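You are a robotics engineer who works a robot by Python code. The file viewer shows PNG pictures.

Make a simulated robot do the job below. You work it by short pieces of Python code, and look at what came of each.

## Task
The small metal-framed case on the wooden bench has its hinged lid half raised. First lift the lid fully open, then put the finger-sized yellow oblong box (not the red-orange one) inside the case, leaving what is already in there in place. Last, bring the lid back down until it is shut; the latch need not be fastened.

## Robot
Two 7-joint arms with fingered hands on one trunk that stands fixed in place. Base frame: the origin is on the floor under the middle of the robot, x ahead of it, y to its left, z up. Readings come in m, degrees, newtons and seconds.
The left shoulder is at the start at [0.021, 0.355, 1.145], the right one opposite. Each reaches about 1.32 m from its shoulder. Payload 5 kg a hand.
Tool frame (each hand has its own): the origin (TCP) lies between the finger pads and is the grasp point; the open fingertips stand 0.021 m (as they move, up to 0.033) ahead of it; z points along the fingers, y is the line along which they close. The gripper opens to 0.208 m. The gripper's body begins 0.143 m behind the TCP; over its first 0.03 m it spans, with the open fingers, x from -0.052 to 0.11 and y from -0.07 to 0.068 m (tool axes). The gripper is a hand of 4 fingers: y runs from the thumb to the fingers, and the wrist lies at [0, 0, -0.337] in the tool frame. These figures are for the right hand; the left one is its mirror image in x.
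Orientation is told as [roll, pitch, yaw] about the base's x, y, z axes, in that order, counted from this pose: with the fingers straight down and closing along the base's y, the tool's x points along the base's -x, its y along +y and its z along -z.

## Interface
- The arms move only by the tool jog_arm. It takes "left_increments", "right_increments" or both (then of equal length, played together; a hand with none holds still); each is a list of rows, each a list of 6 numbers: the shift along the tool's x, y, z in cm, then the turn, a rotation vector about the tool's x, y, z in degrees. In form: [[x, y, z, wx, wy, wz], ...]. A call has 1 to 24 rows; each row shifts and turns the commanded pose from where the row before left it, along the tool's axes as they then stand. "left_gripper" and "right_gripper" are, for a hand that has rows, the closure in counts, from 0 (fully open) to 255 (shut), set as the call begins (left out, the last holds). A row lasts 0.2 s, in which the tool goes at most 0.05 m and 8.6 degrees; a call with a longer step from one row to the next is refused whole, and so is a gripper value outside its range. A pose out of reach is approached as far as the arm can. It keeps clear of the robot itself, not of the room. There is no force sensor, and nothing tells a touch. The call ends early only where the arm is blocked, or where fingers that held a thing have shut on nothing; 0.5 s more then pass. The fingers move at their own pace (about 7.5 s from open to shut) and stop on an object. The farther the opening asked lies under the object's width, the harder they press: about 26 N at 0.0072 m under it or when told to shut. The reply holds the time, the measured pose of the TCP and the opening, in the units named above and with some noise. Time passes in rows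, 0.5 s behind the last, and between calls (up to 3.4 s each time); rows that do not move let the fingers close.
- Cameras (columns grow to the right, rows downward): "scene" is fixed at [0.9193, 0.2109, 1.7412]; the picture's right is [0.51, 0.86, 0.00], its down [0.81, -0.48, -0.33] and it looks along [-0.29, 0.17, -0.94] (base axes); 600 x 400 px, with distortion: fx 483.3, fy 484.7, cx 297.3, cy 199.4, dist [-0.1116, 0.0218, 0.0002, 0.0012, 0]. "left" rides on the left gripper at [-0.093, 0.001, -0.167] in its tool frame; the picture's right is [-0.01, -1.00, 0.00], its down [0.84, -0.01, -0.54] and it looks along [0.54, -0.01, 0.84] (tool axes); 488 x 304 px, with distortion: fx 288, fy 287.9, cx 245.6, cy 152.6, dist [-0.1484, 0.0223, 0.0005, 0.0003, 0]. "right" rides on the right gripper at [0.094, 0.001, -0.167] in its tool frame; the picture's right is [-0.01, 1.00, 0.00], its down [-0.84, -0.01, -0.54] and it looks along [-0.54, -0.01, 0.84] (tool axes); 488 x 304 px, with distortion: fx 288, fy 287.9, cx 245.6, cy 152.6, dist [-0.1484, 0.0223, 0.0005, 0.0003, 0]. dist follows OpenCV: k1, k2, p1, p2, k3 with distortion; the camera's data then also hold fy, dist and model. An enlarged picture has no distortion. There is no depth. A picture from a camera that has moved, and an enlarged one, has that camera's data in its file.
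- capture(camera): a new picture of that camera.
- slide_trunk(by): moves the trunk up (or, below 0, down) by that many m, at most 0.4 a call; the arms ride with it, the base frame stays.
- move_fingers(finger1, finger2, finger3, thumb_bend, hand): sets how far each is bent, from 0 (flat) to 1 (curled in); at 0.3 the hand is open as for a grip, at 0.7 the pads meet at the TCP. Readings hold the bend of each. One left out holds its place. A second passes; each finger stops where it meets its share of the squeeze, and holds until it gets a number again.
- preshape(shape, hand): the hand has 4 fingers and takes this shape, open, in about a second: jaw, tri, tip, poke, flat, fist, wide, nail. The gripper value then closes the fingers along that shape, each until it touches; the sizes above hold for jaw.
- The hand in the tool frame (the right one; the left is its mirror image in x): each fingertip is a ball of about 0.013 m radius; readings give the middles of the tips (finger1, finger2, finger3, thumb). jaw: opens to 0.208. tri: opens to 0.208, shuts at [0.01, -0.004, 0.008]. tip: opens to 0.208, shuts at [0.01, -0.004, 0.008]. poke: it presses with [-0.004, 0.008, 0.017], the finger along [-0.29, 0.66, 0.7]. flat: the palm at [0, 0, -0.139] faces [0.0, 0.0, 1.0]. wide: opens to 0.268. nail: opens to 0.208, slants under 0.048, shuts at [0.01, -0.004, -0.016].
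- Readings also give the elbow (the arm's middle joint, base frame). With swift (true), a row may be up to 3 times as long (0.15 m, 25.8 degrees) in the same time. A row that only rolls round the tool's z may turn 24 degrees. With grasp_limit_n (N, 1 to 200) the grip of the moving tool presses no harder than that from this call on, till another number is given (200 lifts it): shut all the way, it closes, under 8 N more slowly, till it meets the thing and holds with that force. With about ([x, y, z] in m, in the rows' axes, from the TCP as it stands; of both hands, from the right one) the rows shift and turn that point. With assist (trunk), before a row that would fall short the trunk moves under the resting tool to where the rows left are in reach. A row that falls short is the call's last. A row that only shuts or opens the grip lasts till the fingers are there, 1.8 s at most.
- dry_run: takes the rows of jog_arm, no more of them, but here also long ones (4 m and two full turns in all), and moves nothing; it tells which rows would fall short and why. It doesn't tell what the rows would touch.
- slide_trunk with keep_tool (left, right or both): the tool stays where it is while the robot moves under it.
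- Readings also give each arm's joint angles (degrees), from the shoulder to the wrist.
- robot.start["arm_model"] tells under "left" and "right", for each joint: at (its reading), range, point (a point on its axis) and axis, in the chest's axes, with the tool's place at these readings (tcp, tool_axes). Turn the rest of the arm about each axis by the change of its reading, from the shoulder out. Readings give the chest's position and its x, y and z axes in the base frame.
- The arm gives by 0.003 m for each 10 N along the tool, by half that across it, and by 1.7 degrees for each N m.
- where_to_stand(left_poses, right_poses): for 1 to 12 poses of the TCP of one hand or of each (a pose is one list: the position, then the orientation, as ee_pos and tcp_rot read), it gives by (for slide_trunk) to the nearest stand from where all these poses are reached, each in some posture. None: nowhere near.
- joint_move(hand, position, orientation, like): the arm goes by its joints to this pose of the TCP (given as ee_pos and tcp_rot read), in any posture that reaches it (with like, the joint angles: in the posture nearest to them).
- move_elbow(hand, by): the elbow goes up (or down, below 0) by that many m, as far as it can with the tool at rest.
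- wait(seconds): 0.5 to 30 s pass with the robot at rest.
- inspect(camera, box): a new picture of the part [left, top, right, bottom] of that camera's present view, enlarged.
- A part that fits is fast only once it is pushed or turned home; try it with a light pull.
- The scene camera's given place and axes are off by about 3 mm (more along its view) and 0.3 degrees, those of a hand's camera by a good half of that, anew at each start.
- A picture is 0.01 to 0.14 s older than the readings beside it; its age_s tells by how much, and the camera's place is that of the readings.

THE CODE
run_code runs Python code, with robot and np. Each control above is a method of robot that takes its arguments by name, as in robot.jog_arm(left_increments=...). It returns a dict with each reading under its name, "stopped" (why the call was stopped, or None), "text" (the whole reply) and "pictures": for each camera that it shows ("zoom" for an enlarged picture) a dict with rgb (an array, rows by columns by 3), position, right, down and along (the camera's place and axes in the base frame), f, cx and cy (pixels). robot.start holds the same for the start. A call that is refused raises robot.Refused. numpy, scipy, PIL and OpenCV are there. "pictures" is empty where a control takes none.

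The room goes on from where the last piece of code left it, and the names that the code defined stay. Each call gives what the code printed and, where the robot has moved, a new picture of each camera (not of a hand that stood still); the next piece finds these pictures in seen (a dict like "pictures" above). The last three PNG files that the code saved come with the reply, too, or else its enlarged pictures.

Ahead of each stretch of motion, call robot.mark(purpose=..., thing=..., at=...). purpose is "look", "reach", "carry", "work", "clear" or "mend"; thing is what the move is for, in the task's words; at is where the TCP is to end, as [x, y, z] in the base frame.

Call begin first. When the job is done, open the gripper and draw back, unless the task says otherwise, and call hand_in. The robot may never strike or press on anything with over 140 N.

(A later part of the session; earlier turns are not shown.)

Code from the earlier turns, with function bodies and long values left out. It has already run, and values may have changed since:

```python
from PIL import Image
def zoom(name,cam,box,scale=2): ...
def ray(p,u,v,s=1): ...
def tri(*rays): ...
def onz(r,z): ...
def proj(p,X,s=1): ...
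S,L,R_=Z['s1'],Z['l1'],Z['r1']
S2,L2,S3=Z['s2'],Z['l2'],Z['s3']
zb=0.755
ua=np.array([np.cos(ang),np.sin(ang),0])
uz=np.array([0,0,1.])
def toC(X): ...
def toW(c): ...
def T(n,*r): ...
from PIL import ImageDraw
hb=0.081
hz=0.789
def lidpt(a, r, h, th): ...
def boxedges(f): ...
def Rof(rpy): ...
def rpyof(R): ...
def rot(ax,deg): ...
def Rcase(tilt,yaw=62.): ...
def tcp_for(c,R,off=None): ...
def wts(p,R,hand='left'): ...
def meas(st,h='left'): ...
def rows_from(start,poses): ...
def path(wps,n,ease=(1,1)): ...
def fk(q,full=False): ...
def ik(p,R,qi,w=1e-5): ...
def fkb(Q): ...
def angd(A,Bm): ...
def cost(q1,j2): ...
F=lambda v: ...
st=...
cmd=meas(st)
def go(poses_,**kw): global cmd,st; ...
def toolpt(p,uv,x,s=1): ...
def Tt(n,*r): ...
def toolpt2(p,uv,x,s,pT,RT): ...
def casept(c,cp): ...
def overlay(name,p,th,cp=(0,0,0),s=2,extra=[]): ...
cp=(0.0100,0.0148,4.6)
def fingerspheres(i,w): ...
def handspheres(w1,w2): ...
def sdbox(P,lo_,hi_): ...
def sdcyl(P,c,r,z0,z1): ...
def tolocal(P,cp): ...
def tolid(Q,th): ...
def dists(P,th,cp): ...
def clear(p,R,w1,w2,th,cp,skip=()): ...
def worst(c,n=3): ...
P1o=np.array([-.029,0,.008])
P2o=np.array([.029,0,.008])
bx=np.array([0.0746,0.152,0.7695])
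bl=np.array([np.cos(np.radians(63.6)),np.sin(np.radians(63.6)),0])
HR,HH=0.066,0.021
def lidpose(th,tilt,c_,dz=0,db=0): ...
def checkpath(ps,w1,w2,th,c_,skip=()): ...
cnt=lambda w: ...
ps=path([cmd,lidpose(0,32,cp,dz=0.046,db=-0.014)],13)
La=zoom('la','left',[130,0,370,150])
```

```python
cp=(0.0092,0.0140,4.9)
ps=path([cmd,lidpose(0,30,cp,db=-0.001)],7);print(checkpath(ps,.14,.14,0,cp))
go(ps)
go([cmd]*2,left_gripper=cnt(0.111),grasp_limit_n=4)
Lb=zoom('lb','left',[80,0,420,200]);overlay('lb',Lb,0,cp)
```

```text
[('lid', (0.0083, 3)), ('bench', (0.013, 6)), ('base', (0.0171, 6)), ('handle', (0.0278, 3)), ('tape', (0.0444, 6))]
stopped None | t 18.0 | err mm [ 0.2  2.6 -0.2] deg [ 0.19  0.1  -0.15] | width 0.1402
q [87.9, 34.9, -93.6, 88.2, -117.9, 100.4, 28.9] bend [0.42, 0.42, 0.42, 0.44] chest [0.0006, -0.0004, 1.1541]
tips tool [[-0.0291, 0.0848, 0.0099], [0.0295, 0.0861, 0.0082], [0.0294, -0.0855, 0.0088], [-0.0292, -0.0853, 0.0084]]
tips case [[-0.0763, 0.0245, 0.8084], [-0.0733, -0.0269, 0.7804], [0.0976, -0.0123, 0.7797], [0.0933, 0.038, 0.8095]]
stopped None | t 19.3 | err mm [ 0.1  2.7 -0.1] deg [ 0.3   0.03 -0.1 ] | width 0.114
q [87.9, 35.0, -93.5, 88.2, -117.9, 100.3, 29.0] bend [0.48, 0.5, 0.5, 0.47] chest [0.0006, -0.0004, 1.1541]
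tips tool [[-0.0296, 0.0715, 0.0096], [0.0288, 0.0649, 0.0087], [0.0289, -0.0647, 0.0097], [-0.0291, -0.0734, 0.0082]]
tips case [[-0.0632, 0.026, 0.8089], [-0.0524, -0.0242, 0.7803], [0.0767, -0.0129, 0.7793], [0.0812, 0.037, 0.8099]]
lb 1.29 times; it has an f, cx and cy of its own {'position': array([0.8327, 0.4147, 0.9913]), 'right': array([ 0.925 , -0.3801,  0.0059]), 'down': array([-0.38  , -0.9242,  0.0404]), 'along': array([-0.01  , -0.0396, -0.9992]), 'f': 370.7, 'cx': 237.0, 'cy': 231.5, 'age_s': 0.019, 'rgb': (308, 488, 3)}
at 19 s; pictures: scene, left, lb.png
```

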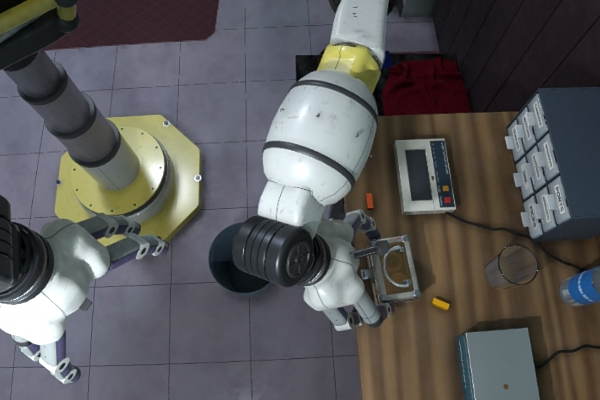

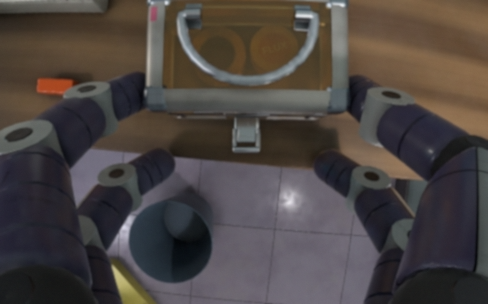

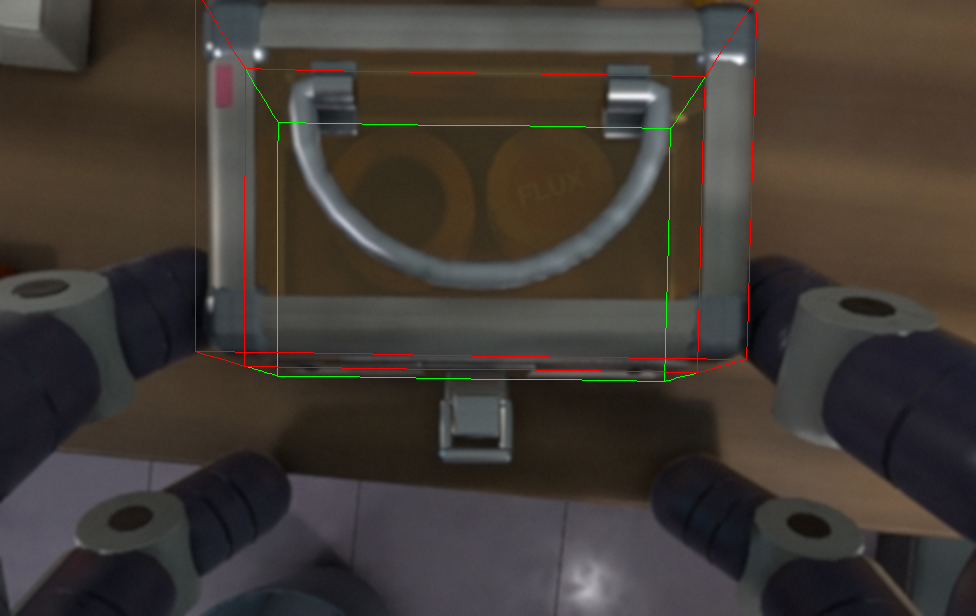

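```python
cmd=meas(st)
h=tolid(tolocal(toC(cmd[0]+cmd[1]@P1o),cp),0)[0];print(h);HR,HH=h[1],h[2]
def sm(t): t=np.clip(t,0,1);return t*t*(3-2*t)
n=14;u=sm(np.arange(1,n+1)/n);cpT=np.array([-0.004,0.0,0.0])
ths=list(45*u);cps=[tuple(np.array(cp)+(cpT-cp)*x) for x in u]
ps=[lidpose(t,30-10*x,c_) for t,x,c_ in zip(ths,u,cps)]
print(checkpath(ps,.119,.10,ths,cps));print(np.round(rows_from(cmd,ps),2)[[0,6,-1]])
robot.mark(purpose='work',thing='hinged lid of the case (lift it open)',at=F(lidpose(95,-20,cpT)[0]))
go(ps);cp=tuple(cpT)
Lb=zoom('lb','left',[80,0,420,200]);overlay('lb',Lb,45,cp)
Sb=zoom('sb','scene',[345,222,445,308]);overlay('sb',Sb,45,cp)
```

```text
[0.0003 0.0643 0.021 ]
[('lid', (-0.002, 0)), ('base', (0.0114, 0)), ('bench', (0.0139, 0)), ('handle', (0.0203, 0)), ('tape', (0.0365, 0))]
[[-0.05  0.05 -0.08 -0.01  0.45 -0.02]
 [-0.4   0.15 -0.36  0.22  1.06  0.47]
 [-0.06  0.02 -0.02  0.02  0.15  0.07]]
stopped None | t 22.3 | err mm [-0.   0.6 -0.2] deg [-0.2   0.19  0.57] | width 0.1123
q [89.7, 40.9, -88.2, 88.0, -109.2, 98.0, 18.0] bend [0.48, 0.51, 0.51, 0.47] chest [0.0006, -0.0003, 1.1541]
tips tool [[-0.0294, 0.0703, 0.0095], [0.0293, 0.0619, 0.0084], [0.029, -0.0628, 0.0093], [-0.0291, -0.0734, 0.0082]]
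tips case [[-0.0746, 0.0512, 0.848], [-0.0657, -0.0043, 0.8291], [0.059, -0.0025, 0.8279], [0.0691, 0.0519, 0.8486]]
lb 1.29 times; it has an f, cx and cy of its own {'position': array([0.843 , 0.4703, 1.0345]), 'right': array([ 0.8923, -0.4514,  0.002 ]), 'down': array([-0.4407, -0.8702,  0.2204]), 'along': array([-0.0977, -0.1975, -0.9754]), 'f': 370.7, 'cx': 237.0, 'cy': 231.5, 'age_s': 0.038, 'rgb': (308, 488, 3)}
sb 4.53 times; it has an f, cx and cy of its own {'position': array([0.9193, 0.2109, 1.7412]), 'right': array([0.5123, 0.8588, 0.    ]), 'down': array([ 0.8096, -0.483 , -0.3334]), 'along': array([-0.2863,  0.1708, -0.9428]), 'f': 2190.6, 'cx': -148.0, 'cy': -102.5, 'age_s': 0.044, 'rgb': (396, 600, 3)}
at 22 s; pictures: scene, left, lb.png, sb.png
```

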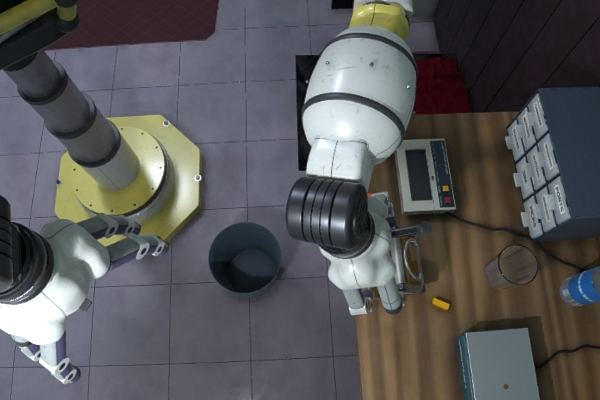

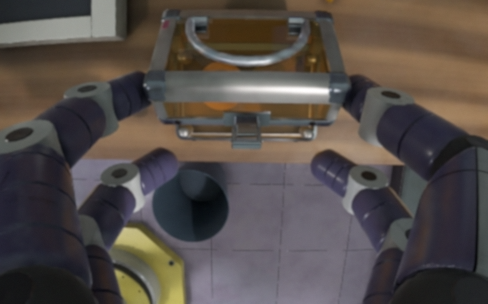

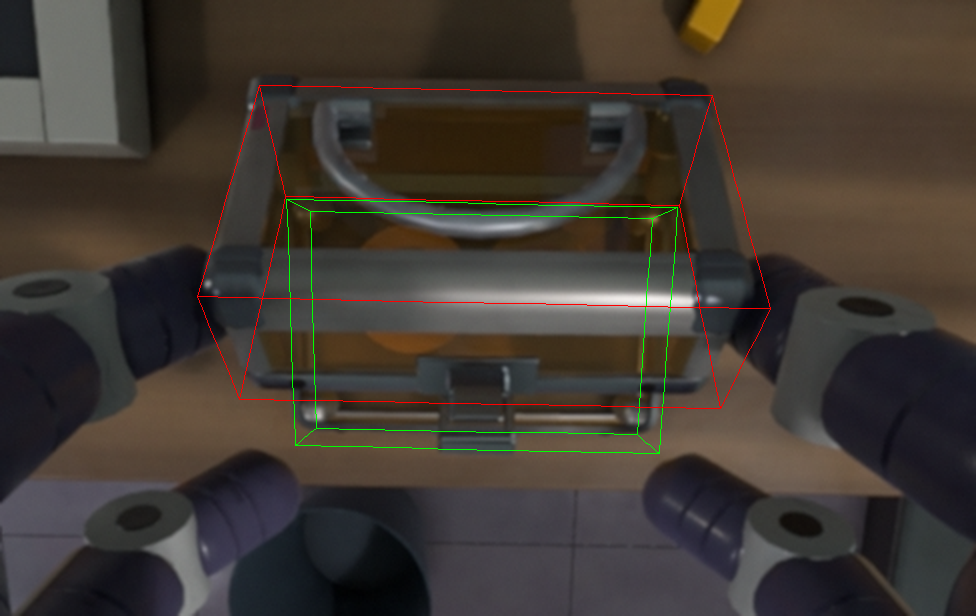

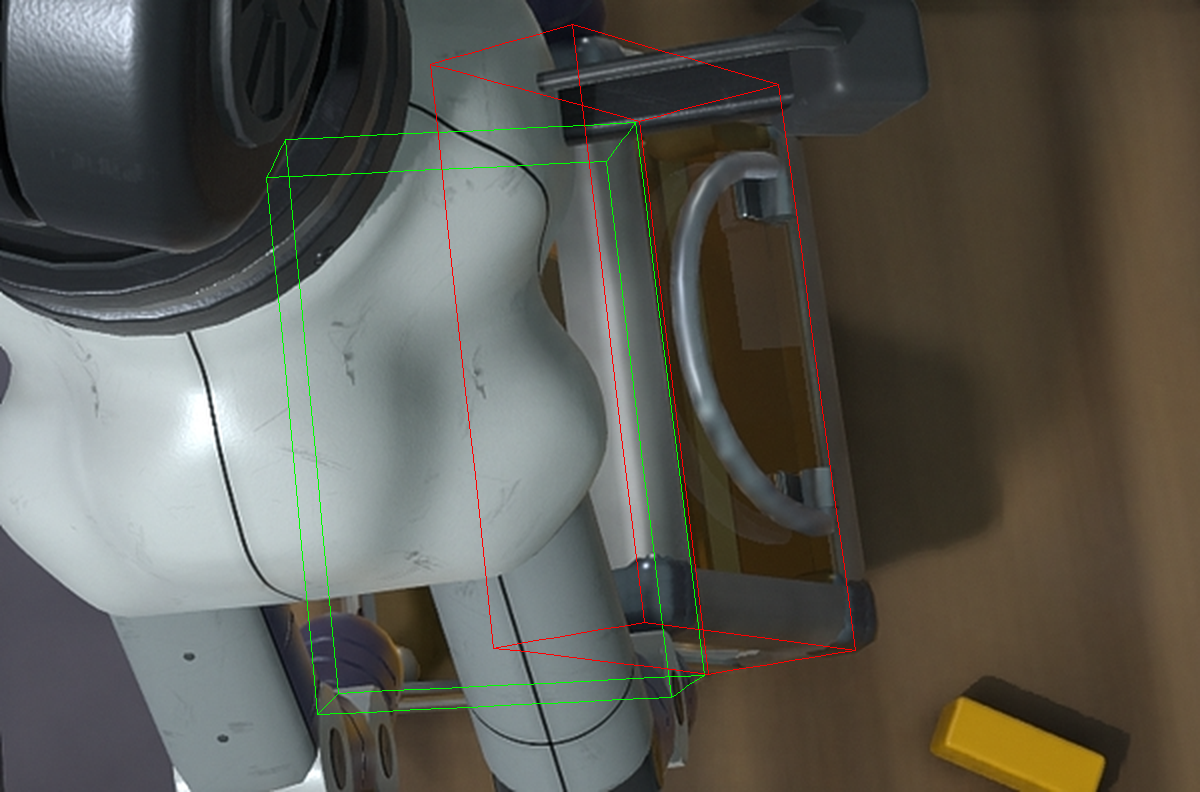

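```python
n=11;u=sm(np.arange(1,n+1)/n)
ths=list(45+47*u)
ps=[lidpose(t,20-28*x,cp) for t,x in zip(ths,u)]
print(checkpath(ps,.119,.10,ths,cp))
go(ps)
Lb=zoom('lb','left',[80,0,420,200]);overlay('lb',Lb,92,cp)
Sb=zoom('sb','scene',[345,222,445,308]);overlay('sb',Sb,92,cp)
```

```text
[('lid', (-0.002, 0)), ('handle', (0.021, 0)), ('base', (0.0289, 0)), ('hasp', (0.0526, 9)), ('tape', (0.0552, 0))]
stopped None | t 25.0 | err mm [-0.9  1.8  1.6] deg [-0.3 -0.   0.3] | width 0.1123
q [87.5, 41.1, -78.7, 61.9, -88.0, 98.4, -6.4] bend [0.48, 0.51, 0.51, 0.47] chest [0.0006, -0.0004, 1.1541]
tips tool [[-0.0294, 0.0703, 0.0095], [0.0293, 0.0619, 0.0084], [0.029, -0.0628, 0.0093], [-0.0291, -0.0734, 0.0082]]
tips case [[-0.0753, 0.1058, 0.8525], [-0.0666, 0.0479, 0.862], [0.0581, 0.0487, 0.8611], [0.0684, 0.1064, 0.8538]]
lb 1.29 times; it has an f, cx and cy of its own {'position': array([0.909 , 0.5965, 1.017 ]), 'right': array([ 0.8917, -0.4526, -0.0021]), 'down': array([-0.3409, -0.6749,  0.6544]), 'along': array([-0.2976, -0.5828, -0.7562]), 'f': 370.7, 'cx': 237.0, 'cy': 231.5, 'age_s': 0.042, 'rgb': (308, 488, 3)}
sb 4.53 times; it has an f, cx and cy of its own {'position': array([0.9193, 0.2109, 1.7412]), 'right': array([0.5123, 0.8588, 0.    ]), 'down': array([ 0.8096, -0.483 , -0.3334]), 'along': array([-0.2863,  0.1708, -0.9428]), 'f': 2190.6, 'cx': -148.0, 'cy': -102.5, 'age_s': 0.048, 'rgb': (396, 600, 3)}
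at 25 s; pictures: scene, left, lb.png, sb.png
```

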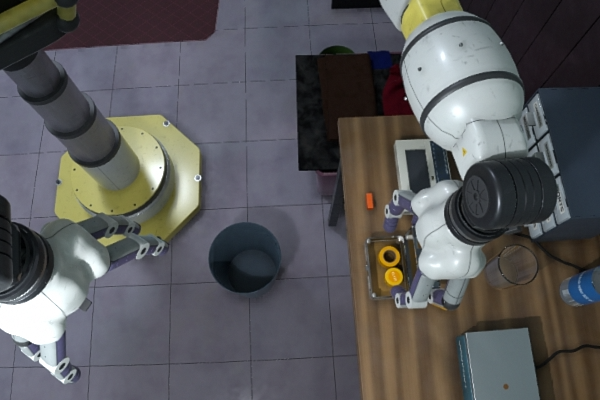

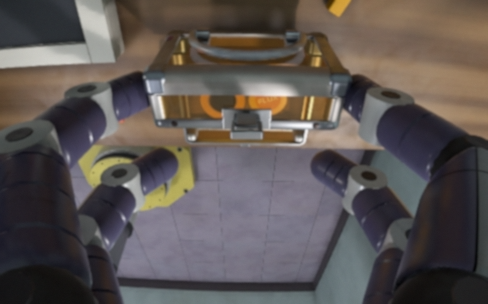

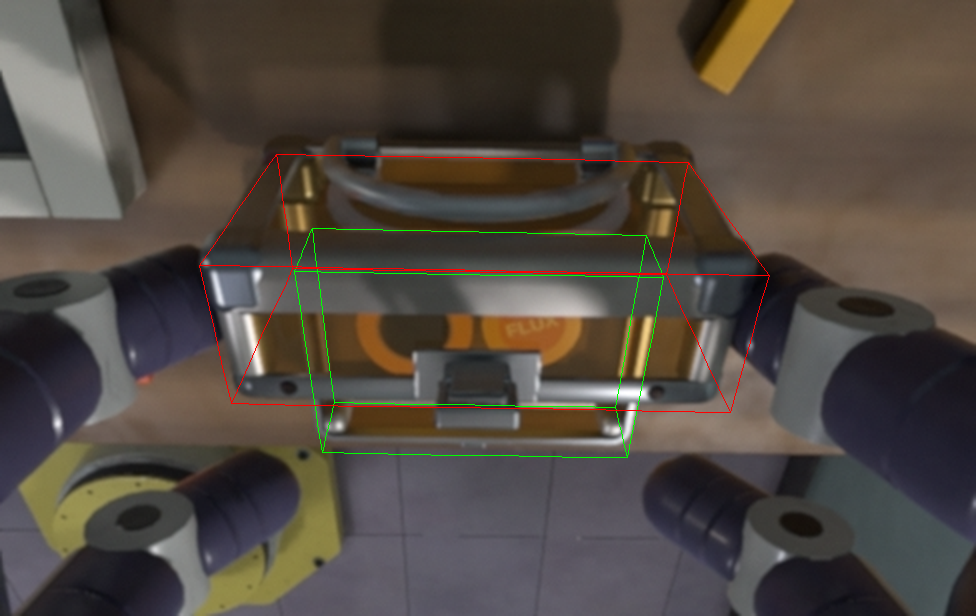

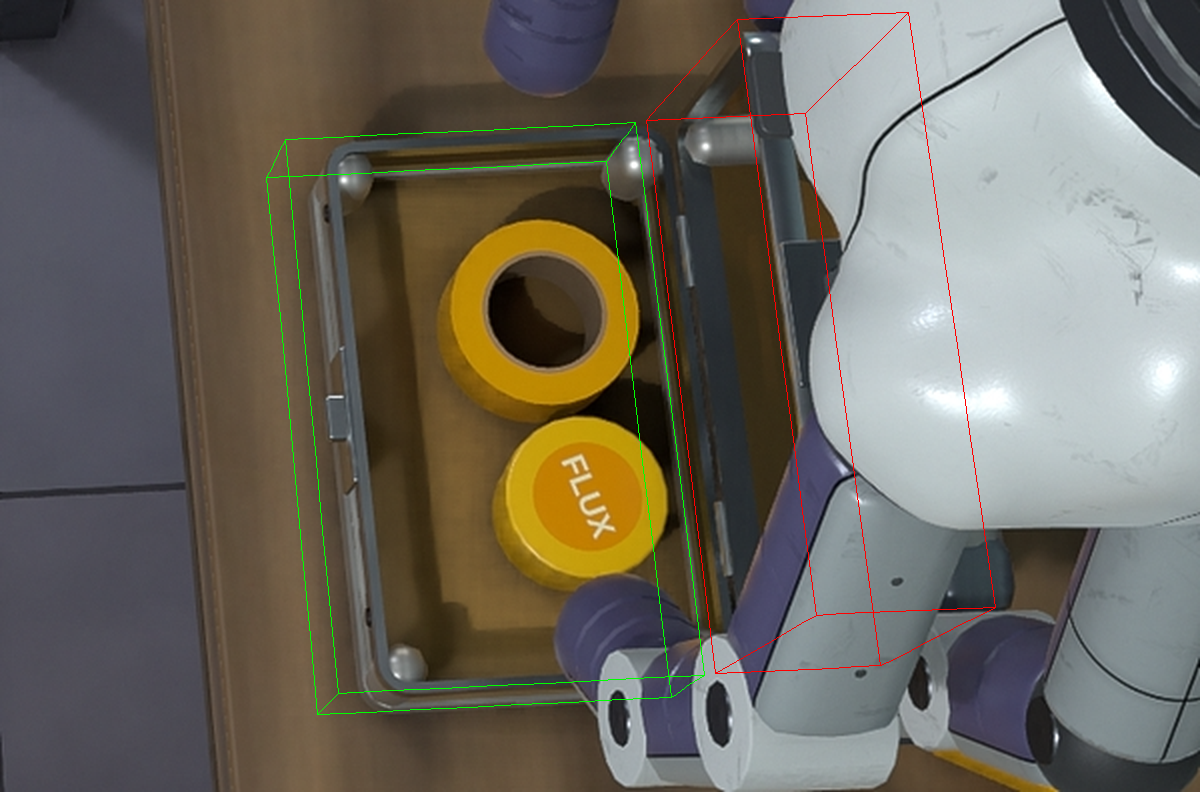

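```python
def basefit(p,uv1,uv2):
    a0=toC(onz(ray(S,289,229,2),0.785));b0=toC(onz(ray(S,329,633,2),0.785))
    a1=toC(onz(ray(p,*uv1,2),0.785));b1=toC(onz(ray(p,*uv2,2),0.785))
    g=lambda d:np.degrees(np.arctan2(d[1],d[0]));y=g(b1-a1)-g(b0-a0)
    t=(a1+b1)/2-rot(uz,y)@((a0+b0)/2);return (float(t[0]),float(t[1]),float(y))
cp=basefit(Sb,(326,212),(368,616));print(cp);Sb92=Sb;Lb92=Lb
print('hinge',tolocal(toC(onz(ray(Sb,685,250,2),hz)),cp),tolocal(toC(onz(ray(Sb,725,540,2),hz)),cp))
cmd=meas(st);c=tolocal(toC(cmd[0]+cmd[1]@P1o),cp)[0]
th=np.degrees(np.arctan2(c[2]-hz,hb-c[1])-np.arctan2(HH,HR));print('lid',th,'radius',np.hypot(c[2]-hz,hb-c[1]),np.hypot(HH,HR))
def about_hinge(pose,d,c_):
    H=toW(casept([0,hb,hz],c_)[0]);Rh=rot(rot(uz,c_[2])@ua,-d);return H+Rh@(pose[0]-H),Rh@pose[1]
u=sm(np.arange(1,7)/6);ps=[about_hinge(cmd,13*x,cp) for x in u]
print(checkpath(ps,.119,.10,list(th+13*u),cp));dr=robot.dry_run(left_increments=rows_from(cmd,ps))['text'];print(dr)
assert dr.startswith('every')
go(ps);th+=13
Lb=zoom('lb','left',[80,0,420,200]);overlay('lb',Lb,th,cp)
Sb=zoom('sb','scene',[345,222,445,308]);overlay('sb',Sb,th,cp)
```

```text
(-0.00336002476189942, 0.008728556399273326, 0.10744821008255029)
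hinge [[-0.0324  0.0778  0.789 ]] [[0.0323 0.0783 0.789 ]]
lid 85.91528908133964 radius 0.06699161629158475 0.06767356077542966
[('lid', (-0.0035, 0)), ('handle', (0.0196, 0)), ('hasp', (0.0513, 0)), ('base', (0.0553, 0)), ('tester', (0.0578, 5))]
every row is in reach
left fingertips at the last pose, as now bent (base frame): [[0.814, 0.562, 0.847], [0.796, 0.511, 0.868], [0.906, 0.452, 0.867], [0.941, 0.496, 0.847]]
stopped None | t 26.6 | err mm [-0.7 -0.9  0.7] deg [-0.1  -0.14 -0.36] | width 0.1123
q [86.6, 36.3, -75.7, 43.0, -80.6, 103.7, -18.7] bend [0.48, 0.51, 0.51, 0.47] chest [0.0006, -0.0002, 1.1541]
tips tool [[-0.0294, 0.0703, 0.0095], [0.0293, 0.0619, 0.0084], [0.029, -0.0628, 0.0093], [-0.0291, -0.0734, 0.0082]]
tips case [[-0.0759, 0.1191, 0.8477], [-0.0675, 0.0648, 0.8702], [0.0572, 0.0647, 0.8694], [0.0678, 0.1191, 0.8493]]
lb 1.29 times; it has an f, cx and cy of its own {'position': array([0.9331, 0.6399, 0.9877]), 'right': array([ 0.8891, -0.4577, -0.0049]), 'down': array([-0.2657, -0.5247,  0.8088]), 'along': array([-0.3728, -0.7177, -0.5881]), 'f': 370.7, 'cx': 237.0, 'cy': 231.5, 'age_s': 0.034, 'rgb': (308, 488, 3)}
sb 4.53 times; it has an f, cx and cy of its own {'position': array([0.9193, 0.2109, 1.7412]), 'right': array([0.5123, 0.8588, 0.    ]), 'down': array([ 0.8096, -0.483 , -0.3334]), 'along': array([-0.2863,  0.1708, -0.9428]), 'f': 2190.6, 'cx': -148.0, 'cy': -102.5, 'age_s': 0.04, 'rgb': (396, 600, 3)}
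at 27 s; pictures: scene, left, lb.png, sb.png
```

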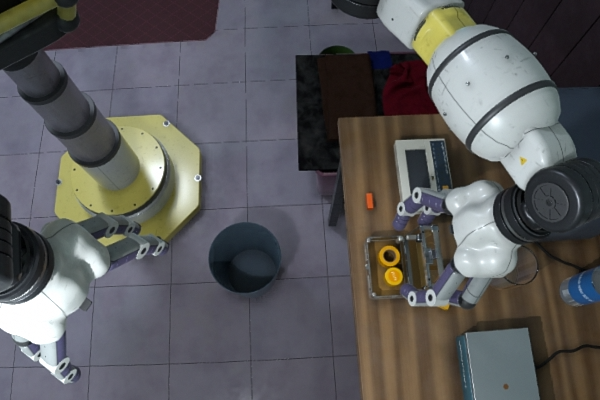

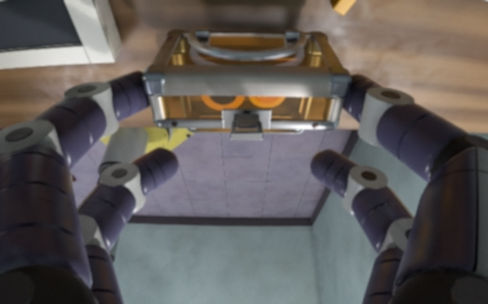

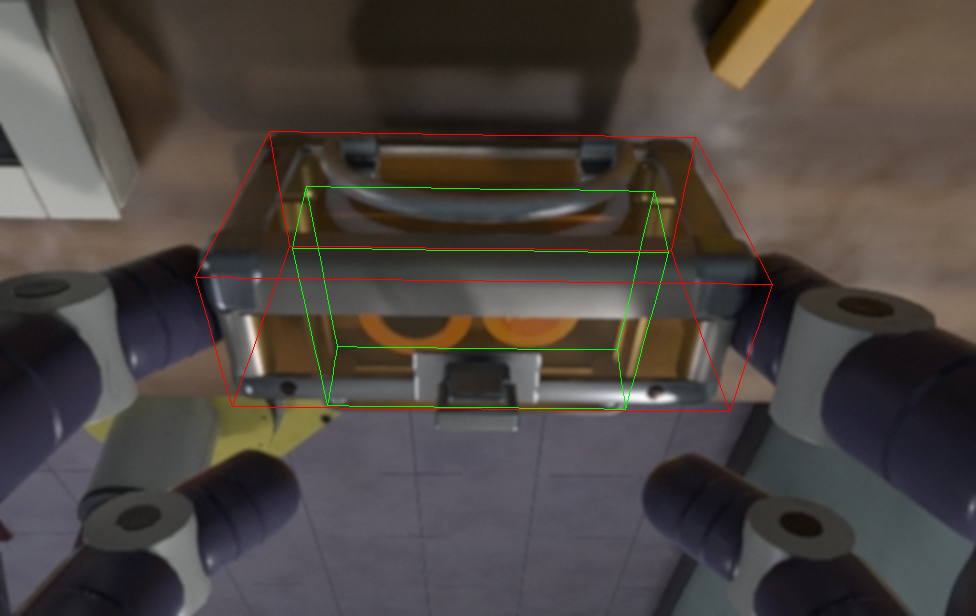

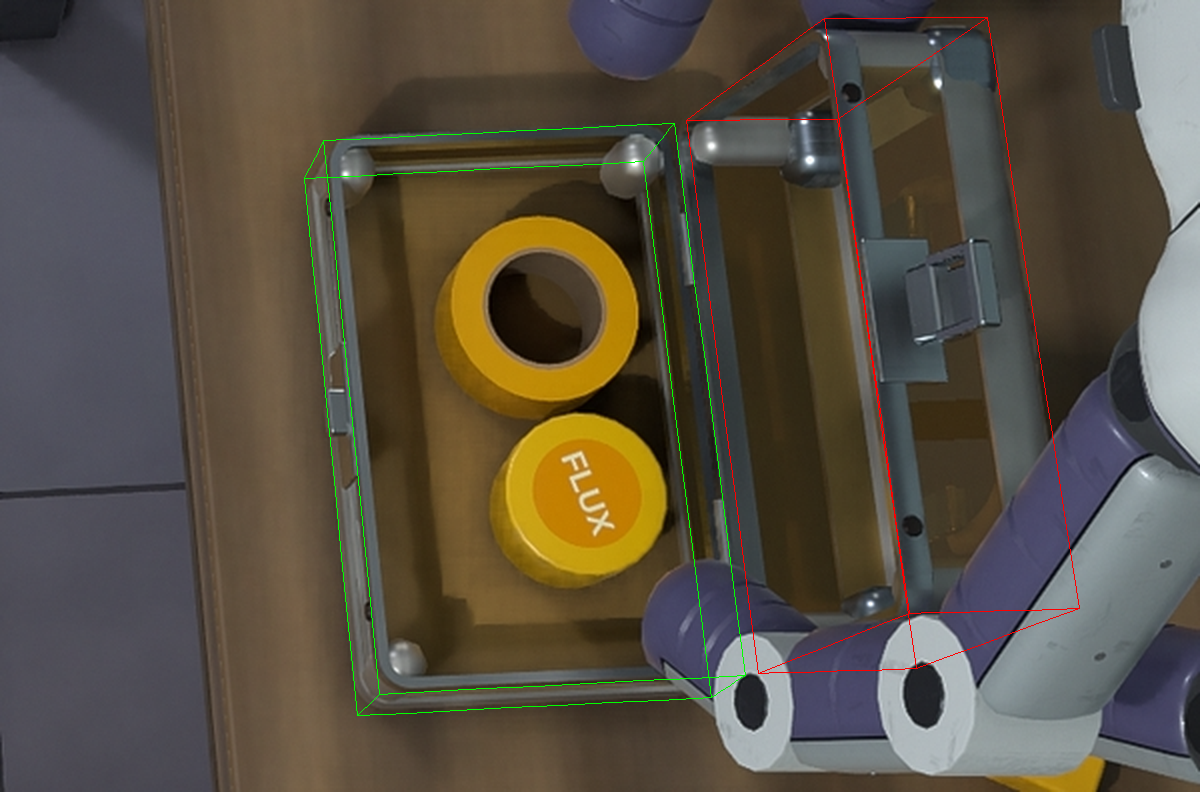

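```python
Sb99=Sb;Lb99=Lb
def Tl(n,*r):
    X,e=tri(*r);c=tolocal(toC(X),cp)[0];print(n,c,e);return c
r1=Tl('lid rivet a',ray(Sb,850,93,2),ray(Lb,288,387,2));r2=Tl('lid rivet b',ray(Sb,912,525,2),ray(Lb,656,391,2))
Tl('hasp tip',ray(Sb,985,282,2),ray(Lb,476,420,2))
Tl('flux',ray(Sb92,588,496,2),ray(Lb92,531,327,2));Tl('tape',ray(Sb92,545,312,2),ray(Lb92,415,328,2))
T('box near top corner',ray(S3,372,403,2),ray(Lb92,727,96,2));T('box near top corner2',ray(S3,410,285,2),ray(Lb92,696,70,2))
for z in (0.778,0.782):
  for nm,pts in (('tape',[(451,312),(540,220),(639,312),(550,404)]),('tin',[(506,496),(583,416),(667,496),(591,576)])):
    C=np.array([tolocal(toC(onz(ray(Sb92,*uv,2),z)),cp)[0] for uv in pts]);print(nm,z,C.mean(0),np.linalg.norm(C-C.mean(0),axis=1))
hb=0.0785;D=0.077;LH=0.037
for w2 in (0.16,0.2):
  for tilt in (0,-4):
    print(w2,tilt,[(dy,worst(clear(tcp_for(bx+0.003*bl,Rof([0,-tilt,35.6+dy]),P1o),Rof([0,-tilt,35.6+dy]),.03,w2,100,cp,('bench',)),1)) for dy in (-10,-15,-20,-25,-30)])
Sc=zoom('sc','scene',[360,232,420,303]);Sd=zoom('sd','right',[340,205,420,285])
```

```text
lid rivet a [-0.0468  0.0976  0.8659] [0.0007, 0.0007]
lid rivet b [0.0432 0.0975 0.8657] [0.0004, 0.0004]
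hasp tip [-0.0009  0.1126  0.8879] [0.0007, 0.0007]
flux [0.0194 0.0498 0.7866] [0.0014, 0.0014]
tape [-0.0223  0.0462  0.7829] [0.001, 0.001]
box near top corner [0.0716 0.1323 0.7726] [0.0017, 0.0017]
box near top corner2 [0.0611 0.1384 0.7697] [0.0014, 0.0014]
tape 0.778 [-0.0224  0.0473  0.778 ] [0.021  0.021  0.021  0.0209]
tin 0.778 [0.0192 0.0518 0.778 ] [0.0178 0.0178 0.0177 0.0177]
tape 0.782 [-0.0216  0.0465  0.782 ] [0.021  0.021  0.021  0.0208]
tin 0.782 [0.0199 0.0509 0.782 ] [0.0177 0.0177 0.0176 0.0176]
0.16 0 [(-10, [('handle', -0.0097)]), (-15, [('handle', -0.0003)]), (-20, [('handle', 0.0089)]), (-25, [('base', 0.0166)]), (-30, [('base', 0.0075)])]
0.16 -4 [(-10, [('handle', -0.0047)]), (-15, [('handle', 0.0042)]), (-20, [('handle', 0.0131)]), (-25, [('base', 0.0177)]), (-30, [('base', 0.0081)])]
0.2 0 [(-10, [('handle', -0.0063)]), (-15, [('handle', 0.0035)]), (-20, [('handle', 0.0131)]), (-25, [('hasp', 0.0202)]), (-30, [('base', 0.015)])]
0.2 -4 [(-10, [('handle', -0.001)]), (-15, [('handle', 0.0082)]), (-20, [('handle', 0.0174)]), (-25, [('glass', 0.0181)]), (-30, [('glass', 0.0152)])]
sc 5.50 times; it has an f, cx and cy of its own {'position': array([0.9193, 0.2109, 1.7412]), 'right': array([0.5123, 0.8588, 0.    ]), 'down': array([ 0.8096, -0.483 , -0.3334]), 'along': array([-0.2863,  0.1708, -0.9428]), 'f': 2656.5, 'cx': -213.8, 'cy': -179.0, 'age_s': 0.04, 'rgb': (396, 600, 3)}
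sd 3.34 times; it has an f, cx and cy of its own {'position': array([ 0.5882, -0.042 ,  1.1643]), 'right': array([-0.4505,  0.8928, -0.0005]), 'down': array([0.752 , 0.3798, 0.5387]), 'along': array([ 0.4812,  0.2423, -0.8425]), 'f': 962.7, 'cx': -238.2, 'cy': -179.1, 'age_s': 0.041, 'rgb': (308, 488, 3)}
at 27 s; pictures: sc.png, sd.png
```

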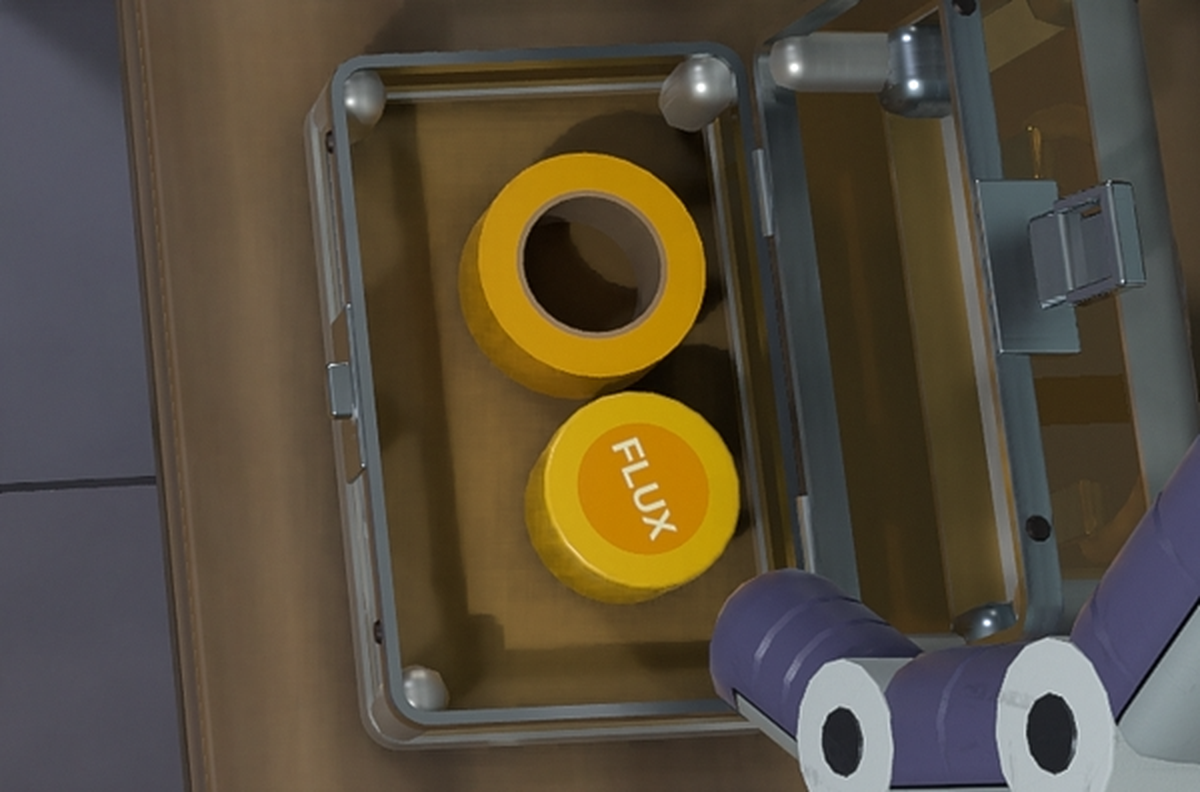

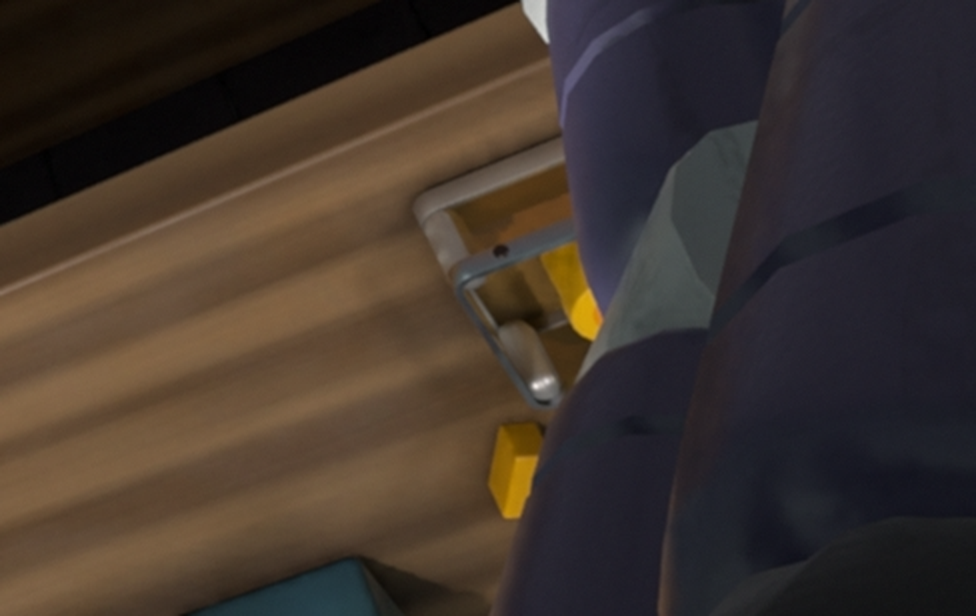

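```python
TAPE=[np.array([-0.0218,0.0467]),0.021,0.782];TIN=[np.array([0.0197,0.051]),0.018,0.783]
Rk=Rof([0,4,35.6-16]);gp=bx+0.005*bl
back=[about_hinge(cmd,-2.2*x,cp) for x in (0.5,1)]
c0=toC(back[-1][0]+back[-1][1]@P1o);print(c0)
Ra=Rcase(-16,58)
ps=[back[-1]]*2+path([back[-1],(tcp_for(c0+[0.003,0.004,0.045],Ra,P1o),Ra),(tcp_for([0.035,0.142,0.91],Rcase(-8,42),P1o),Rcase(-8,42)),(tcp_for(gp+[0.006,0.004,0.125],Rk,P1o),Rk)],17)
print(checkpath(ps[2:],.16,.16,100,cp));print(checkpath(ps[2:],.14,.13,100,cp));print(np.abs(rows_from(back[-1],ps)).max(0))
print('hover',[worst(clear(*ps[-1],w,.2,100,cp),1) for w in (.16,.1,.06,.03)])
print('descent',checkpath(path([ps[-1],(tcp_for(gp,Rk,P1o),Rk)],20),.03,.208,100,cp))
dr=robot.dry_run(left_increments=rows_from(cmd,back+ps+[(tcp_for(gp,Rk,P1o),Rk)]))['text'];print(dr)
assert dr.startswith('every') and checkpath(ps[2:],.16,.16,100,cp)[0][1][0]>0.012
go(back)
robot.mark(purpose='reach',thing='yellow oblong box',at=F(tcp_for(gp,Rk,P1o)))
go(ps,left_gripper=cnt(0.165))
Sb=zoom('sb','scene',[345,222,465,325]);overlay('sb',Sb,100,cp)
```

```text
[-0.005   0.1178  0.8499]
[('lid', (0.017, 0)), ('hasp', (0.0367, 12)), ('handle', (0.0396, 0)), ('glass', (0.0412, 16)), ('tester', (0.0526, 0))]
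[('lid', (0.007, 0)), ('hasp', (0.0239, 12)), ('handle', (0.0303, 0)), ('glass', (0.045, 16)), ('tester', (0.0562, 0))]
[0.7327 0.7847 1.1068 0.8786 2.2959 4.5148]
hover [[('glass', 0.0412)], [('glass', 0.0552)], [('lid', 0.0495)], [('lid', 0.0416)]]
descent [('bench', (0.0015, 19)), ('handle', (0.0127, 19)), ('hasp', (0.018, 19)), ('lid', (0.0183, 19)), ('glass', (0.0234, 16))]
every row is in reach
left fingertips at the last pose, as now bent (base frame): [[0.942, 0.59, 0.767], [0.89, 0.563, 0.772], [0.932, 0.445, 0.771], [0.99, 0.455, 0.768]]
stopped None | t 27.2 | err mm [-0.7 -0.7 -0.1] deg [ 0.7  -0.03 -0.3 ] | width 0.1123
q [86.7, 37.7, -76.4, 47.6, -82.1, 102.2, -16.0] bend [0.48, 0.51, 0.51, 0.47] chest [0.0004, -0.0004, 1.1541]
tips tool [[-0.0294, 0.0703, 0.0095], [0.0293, 0.0619, 0.0084], [0.029, -0.0628, 0.0093], [-0.0291, -0.0734, 0.0082]]
tips case [[-0.0759, 0.1173, 0.8486], [-0.0675, 0.0619, 0.8682], [0.0572, 0.0619, 0.8672], [0.0678, 0.1174, 0.8499]]
stopped None | t 32.5 | err mm [-1.5 -1.7 -0.1] deg [-0.07  0.07 -0.2 ] | width 0.164
q [93.5, 24.5, -82.7, 30.4, -94.2, 100.7, -64.6] bend [0.38, 0.39, 0.38, 0.39] chest [0.0005, -0.0003, 1.1541]
tips tool [[-0.0291, 0.0951, 0.0084], [0.0291, 0.0945, 0.0094], [0.0286, -0.0955, 0.0079], [-0.0288, -0.0948, 0.0092]]
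tips case [[0.0114, 0.2231, 0.8939], [-0.0275, 0.1799, 0.8971], [0.1128, 0.0518, 0.8986], [0.1509, 0.0943, 0.8932]]
sb 3.76 times; it has an f, cx and cy of its own {'position': array([0.9193, 0.2109, 1.7412]), 'right': array([0.5123, 0.8588, 0.    ]), 'down': array([ 0.8096, -0.483 , -0.3334]), 'along': array([-0.2863,  0.1708, -0.9428]), 'f': 1817.6, 'cx': -111.5, 'cy': -85.1, 'age_s': 0.028, 'rgb': (396, 600, 3)}
at 33 s; pictures: scene, left, sb.png
```

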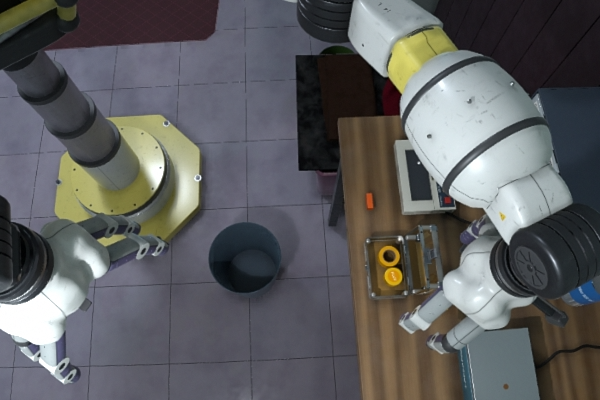

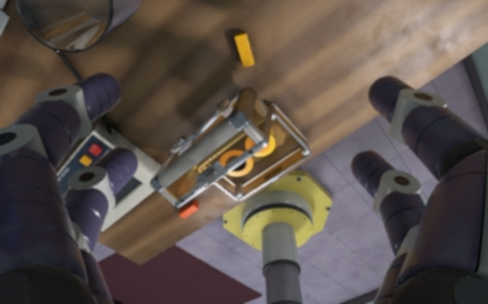

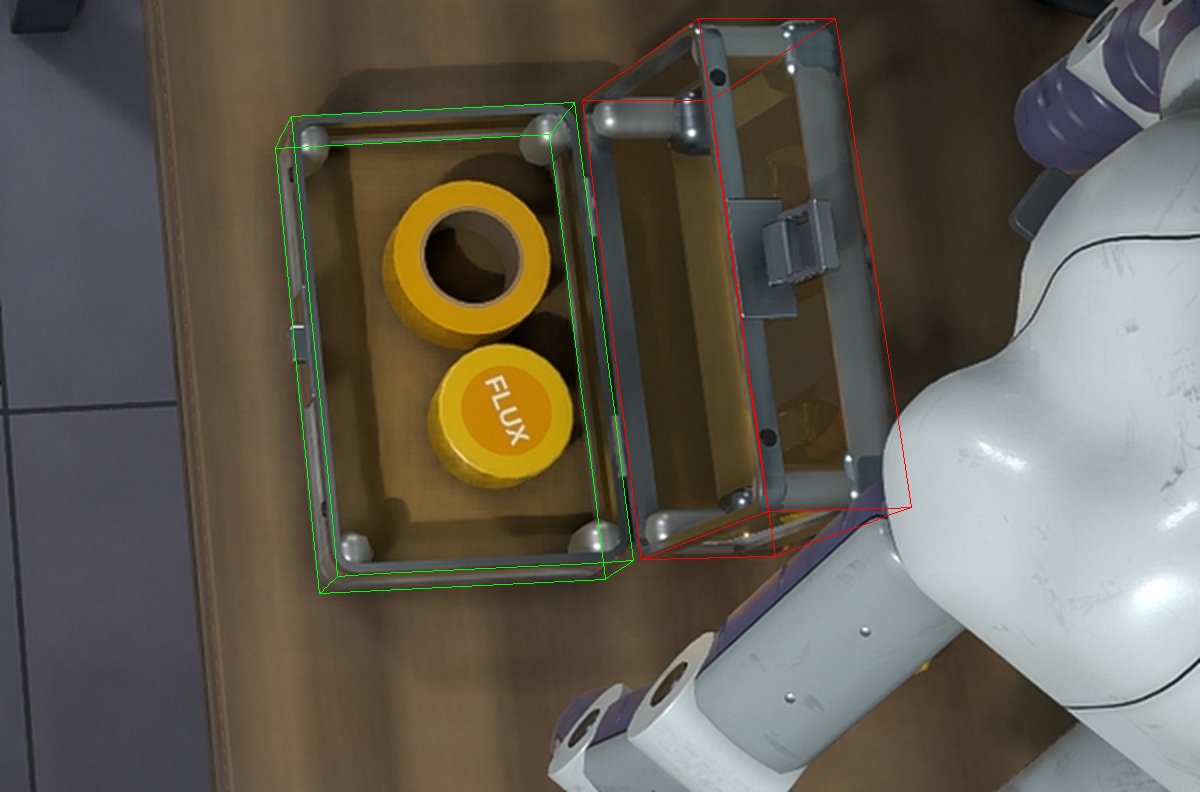

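```python
def show():
    p,R=meas(st);print('stopped',st['stopped'],'t',st['time'],'width',st['left_width'],'bend',st['left_bend']);print('tips tool',st['left_fingertips']);print('tips case',toC(p+np.array(st['left_fingertips'])@R.T).round(4).tolist())
st=robot.move_fingers(finger1=0.645,thumb_bend=0.645,finger2=0.3,finger3=0.3,hand='left');show()
def boxlines(name,p,c,Rb,dims=(0.0335,0.012,0.013),s=2):
    im=Image.fromarray(p['rgb']); im=im.resize((im.width*s,im.height*s),Image.LANCZOS); dr=ImageDraw.Draw(im)
    for x,y in boxedges(lambda i,j,k:c+Rb@((np.array([i,j,k])-.5)*dims)):
        dr.line([tuple(q) for q in proj(p,toW(np.array([x,y])),s)],fill='cyan',width=1)
    im.save(name+'.png')
Lh=zoom('lh','left',[205,15,285,80]);boxlines('lh',Lh,np.array([0.0746,0.152,0.7615]),rot(uz,63.6))
Lh2=zoom('lh2','left',[140,70,320,215]);overlay('lh2',Lh2,100,cp)
```

```text
stopped None t 33.8 width 0.1463 bend [0.43, 0.38, 0.39, 0.4]
tips tool [[-0.0287, 0.0826, 0.0118], [0.029, 0.0964, 0.0115], [0.0291, -0.093, 0.0107], [-0.029, -0.0785, 0.0125]]
tips case [[0.0201, 0.2145, 0.8906], [-0.029, 0.1814, 0.895], [0.1107, 0.0534, 0.8958], [0.139, 0.1059, 0.8899]]
lh 4.41 times; it has an f, cx and cy of its own {'position': array([1.0443, 0.5502, 1.0624]), 'right': array([ 0.3472, -0.9378, -0.0014]), 'down': array([-0.7531, -0.2797,  0.5956]), 'along': array([-0.5589, -0.2057, -0.8032]), 'f': 1271.0, 'cx': 246.7, 'cy': 631.9, 'age_s': 0.033, 'rgb': (308, 488, 3)}
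lh2 2.06 times; it has an f, cx and cy of its own {'position': array([1.0443, 0.5502, 1.0624]), 'right': array([ 0.3472, -0.9378, -0.0014]), 'down': array([-0.7531, -0.2797,  0.5956]), 'along': array([-0.5589, -0.2057, -0.8032]), 'f': 593.0, 'cx': 278.0, 'cy': 176.0, 'age_s': 0.033, 'rgb': (308, 488, 3)}
at 34 s; pictures: scene, left, lh.png, lh2.png
```

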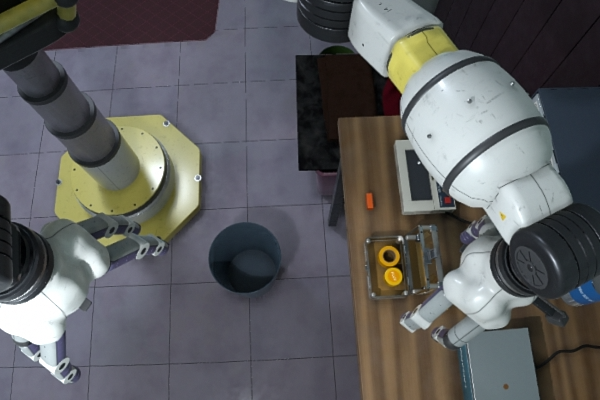

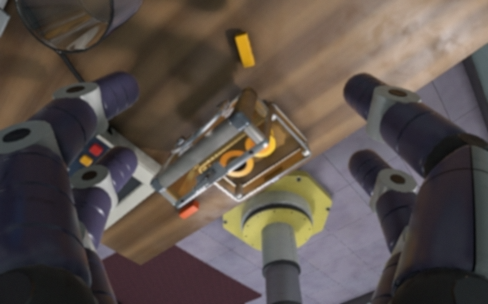

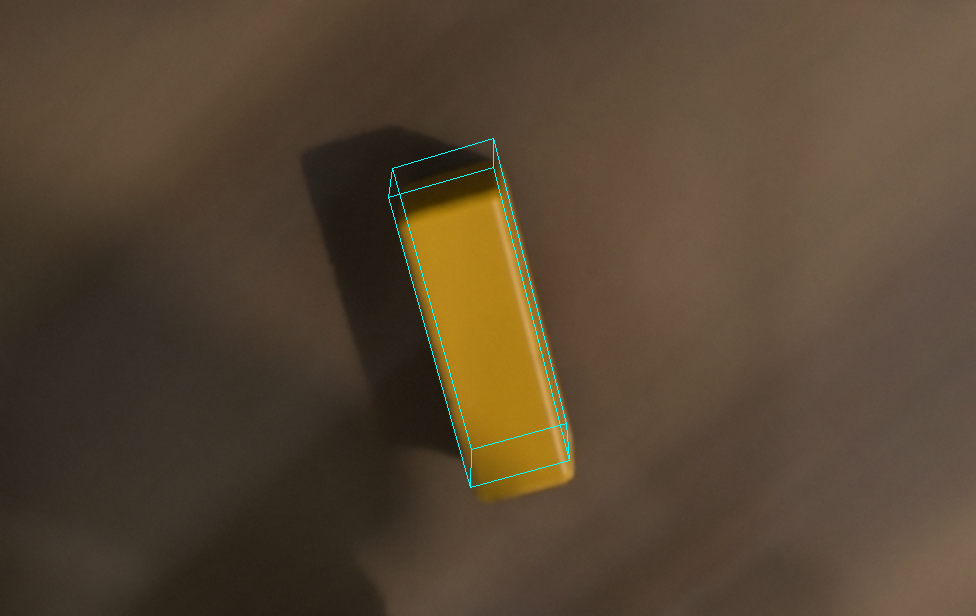

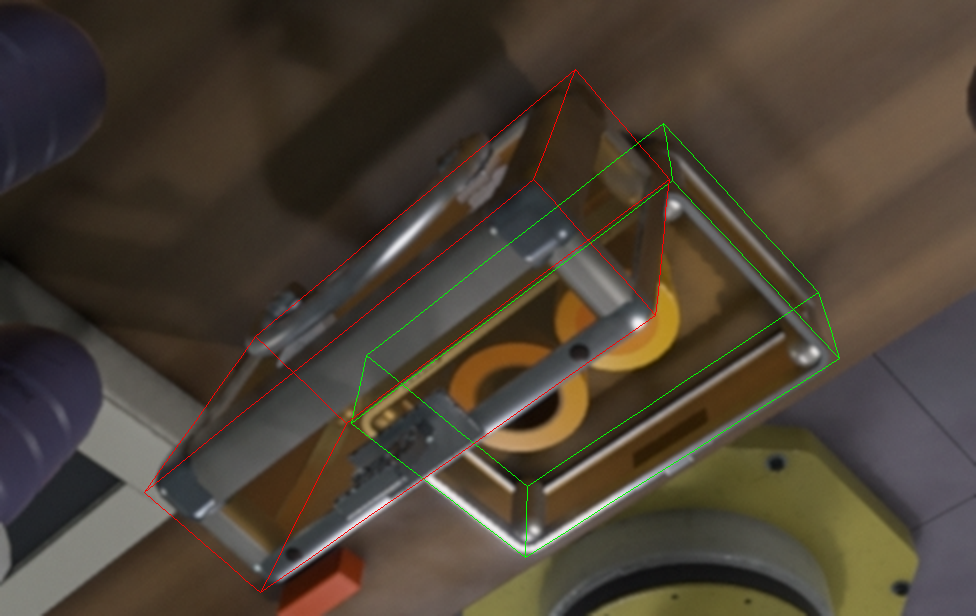

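```python
r=robot.capture(camera='left');print(r['text'],[k for k in r])
Image.fromarray(r['pictures']['left']['rgb']).resize((976,608),Image.LANCZOS).save('c.png')
```

```text
taken ['stopped', 'text', 'taken', 'pictures']
at 34 s; pictures: c.png
```

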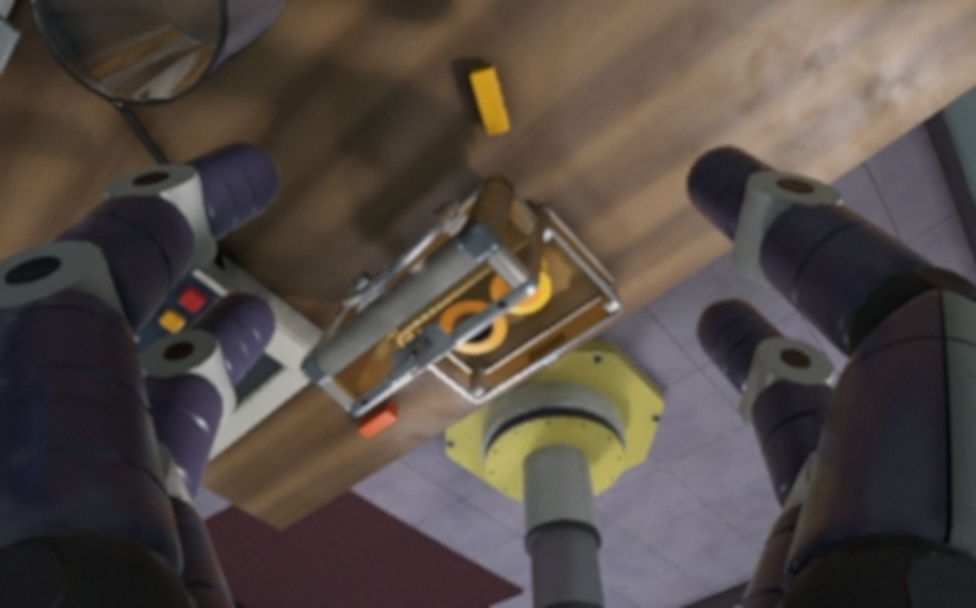

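```python
cmd=meas(st)
bx=np.array([0.0742,0.1507,0.7695]);gp=bx+0.005*bl
ps=path([cmd,(tcp_for(gp+[0.003,0.002,0.085],Rk,P1o),Rk)],6)
for w1,w2 in ((.135,.163),(.08,.18),(.03,.208)): print(checkpath(ps,w1,w2,100,cp))
assert checkpath(ps,.135,.163,100,cp)[0][1][0]>0.012
go(ps,grasp_limit_n=200)
```

```text
[('handle', (0.0207, 5)), ('glass', (0.0269, 5)), ('lid', (0.0279, 5)), ('hasp', (0.0413, 5)), ('plate', (0.066, 5))]
[('handle', (0.0262, 5)), ('lid', (0.0337, 5)), ('glass', (0.0366, 5)), ('hasp', (0.0463, 5)), ('plate', (0.0525, 5))]
[('handle', (0.0236, 5)), ('lid', (0.0259, 4)), ('glass', (0.0474, 5)), ('plate', (0.0488, 5)), ('hasp', (0.0542, 5))]
stopped None | t 35.5 | err mm [ 1.1 -1.  -1.3] deg [ 0.07  0.07 -0.21] | width 0.0419
q [90.9, 25.8, -82.8, 33.3, -94.2, 98.3, -63.1] bend [0.64, 0.3, 0.3, 0.64] chest [0.0006, -0.0006, 1.1541]
tips tool [[-0.0285, 0.028, 0.007], [0.0287, 0.1172, 0.0075], [0.0285, -0.1163, 0.0083], [-0.0291, -0.0284, 0.0079]]
tips case [[0.0597, 0.1748, 0.8543], [-0.0446, 0.1932, 0.8579], [0.1273, 0.0352, 0.8567], [0.1016, 0.137, 0.8532]]
at 35 s; pictures: scene, left
```

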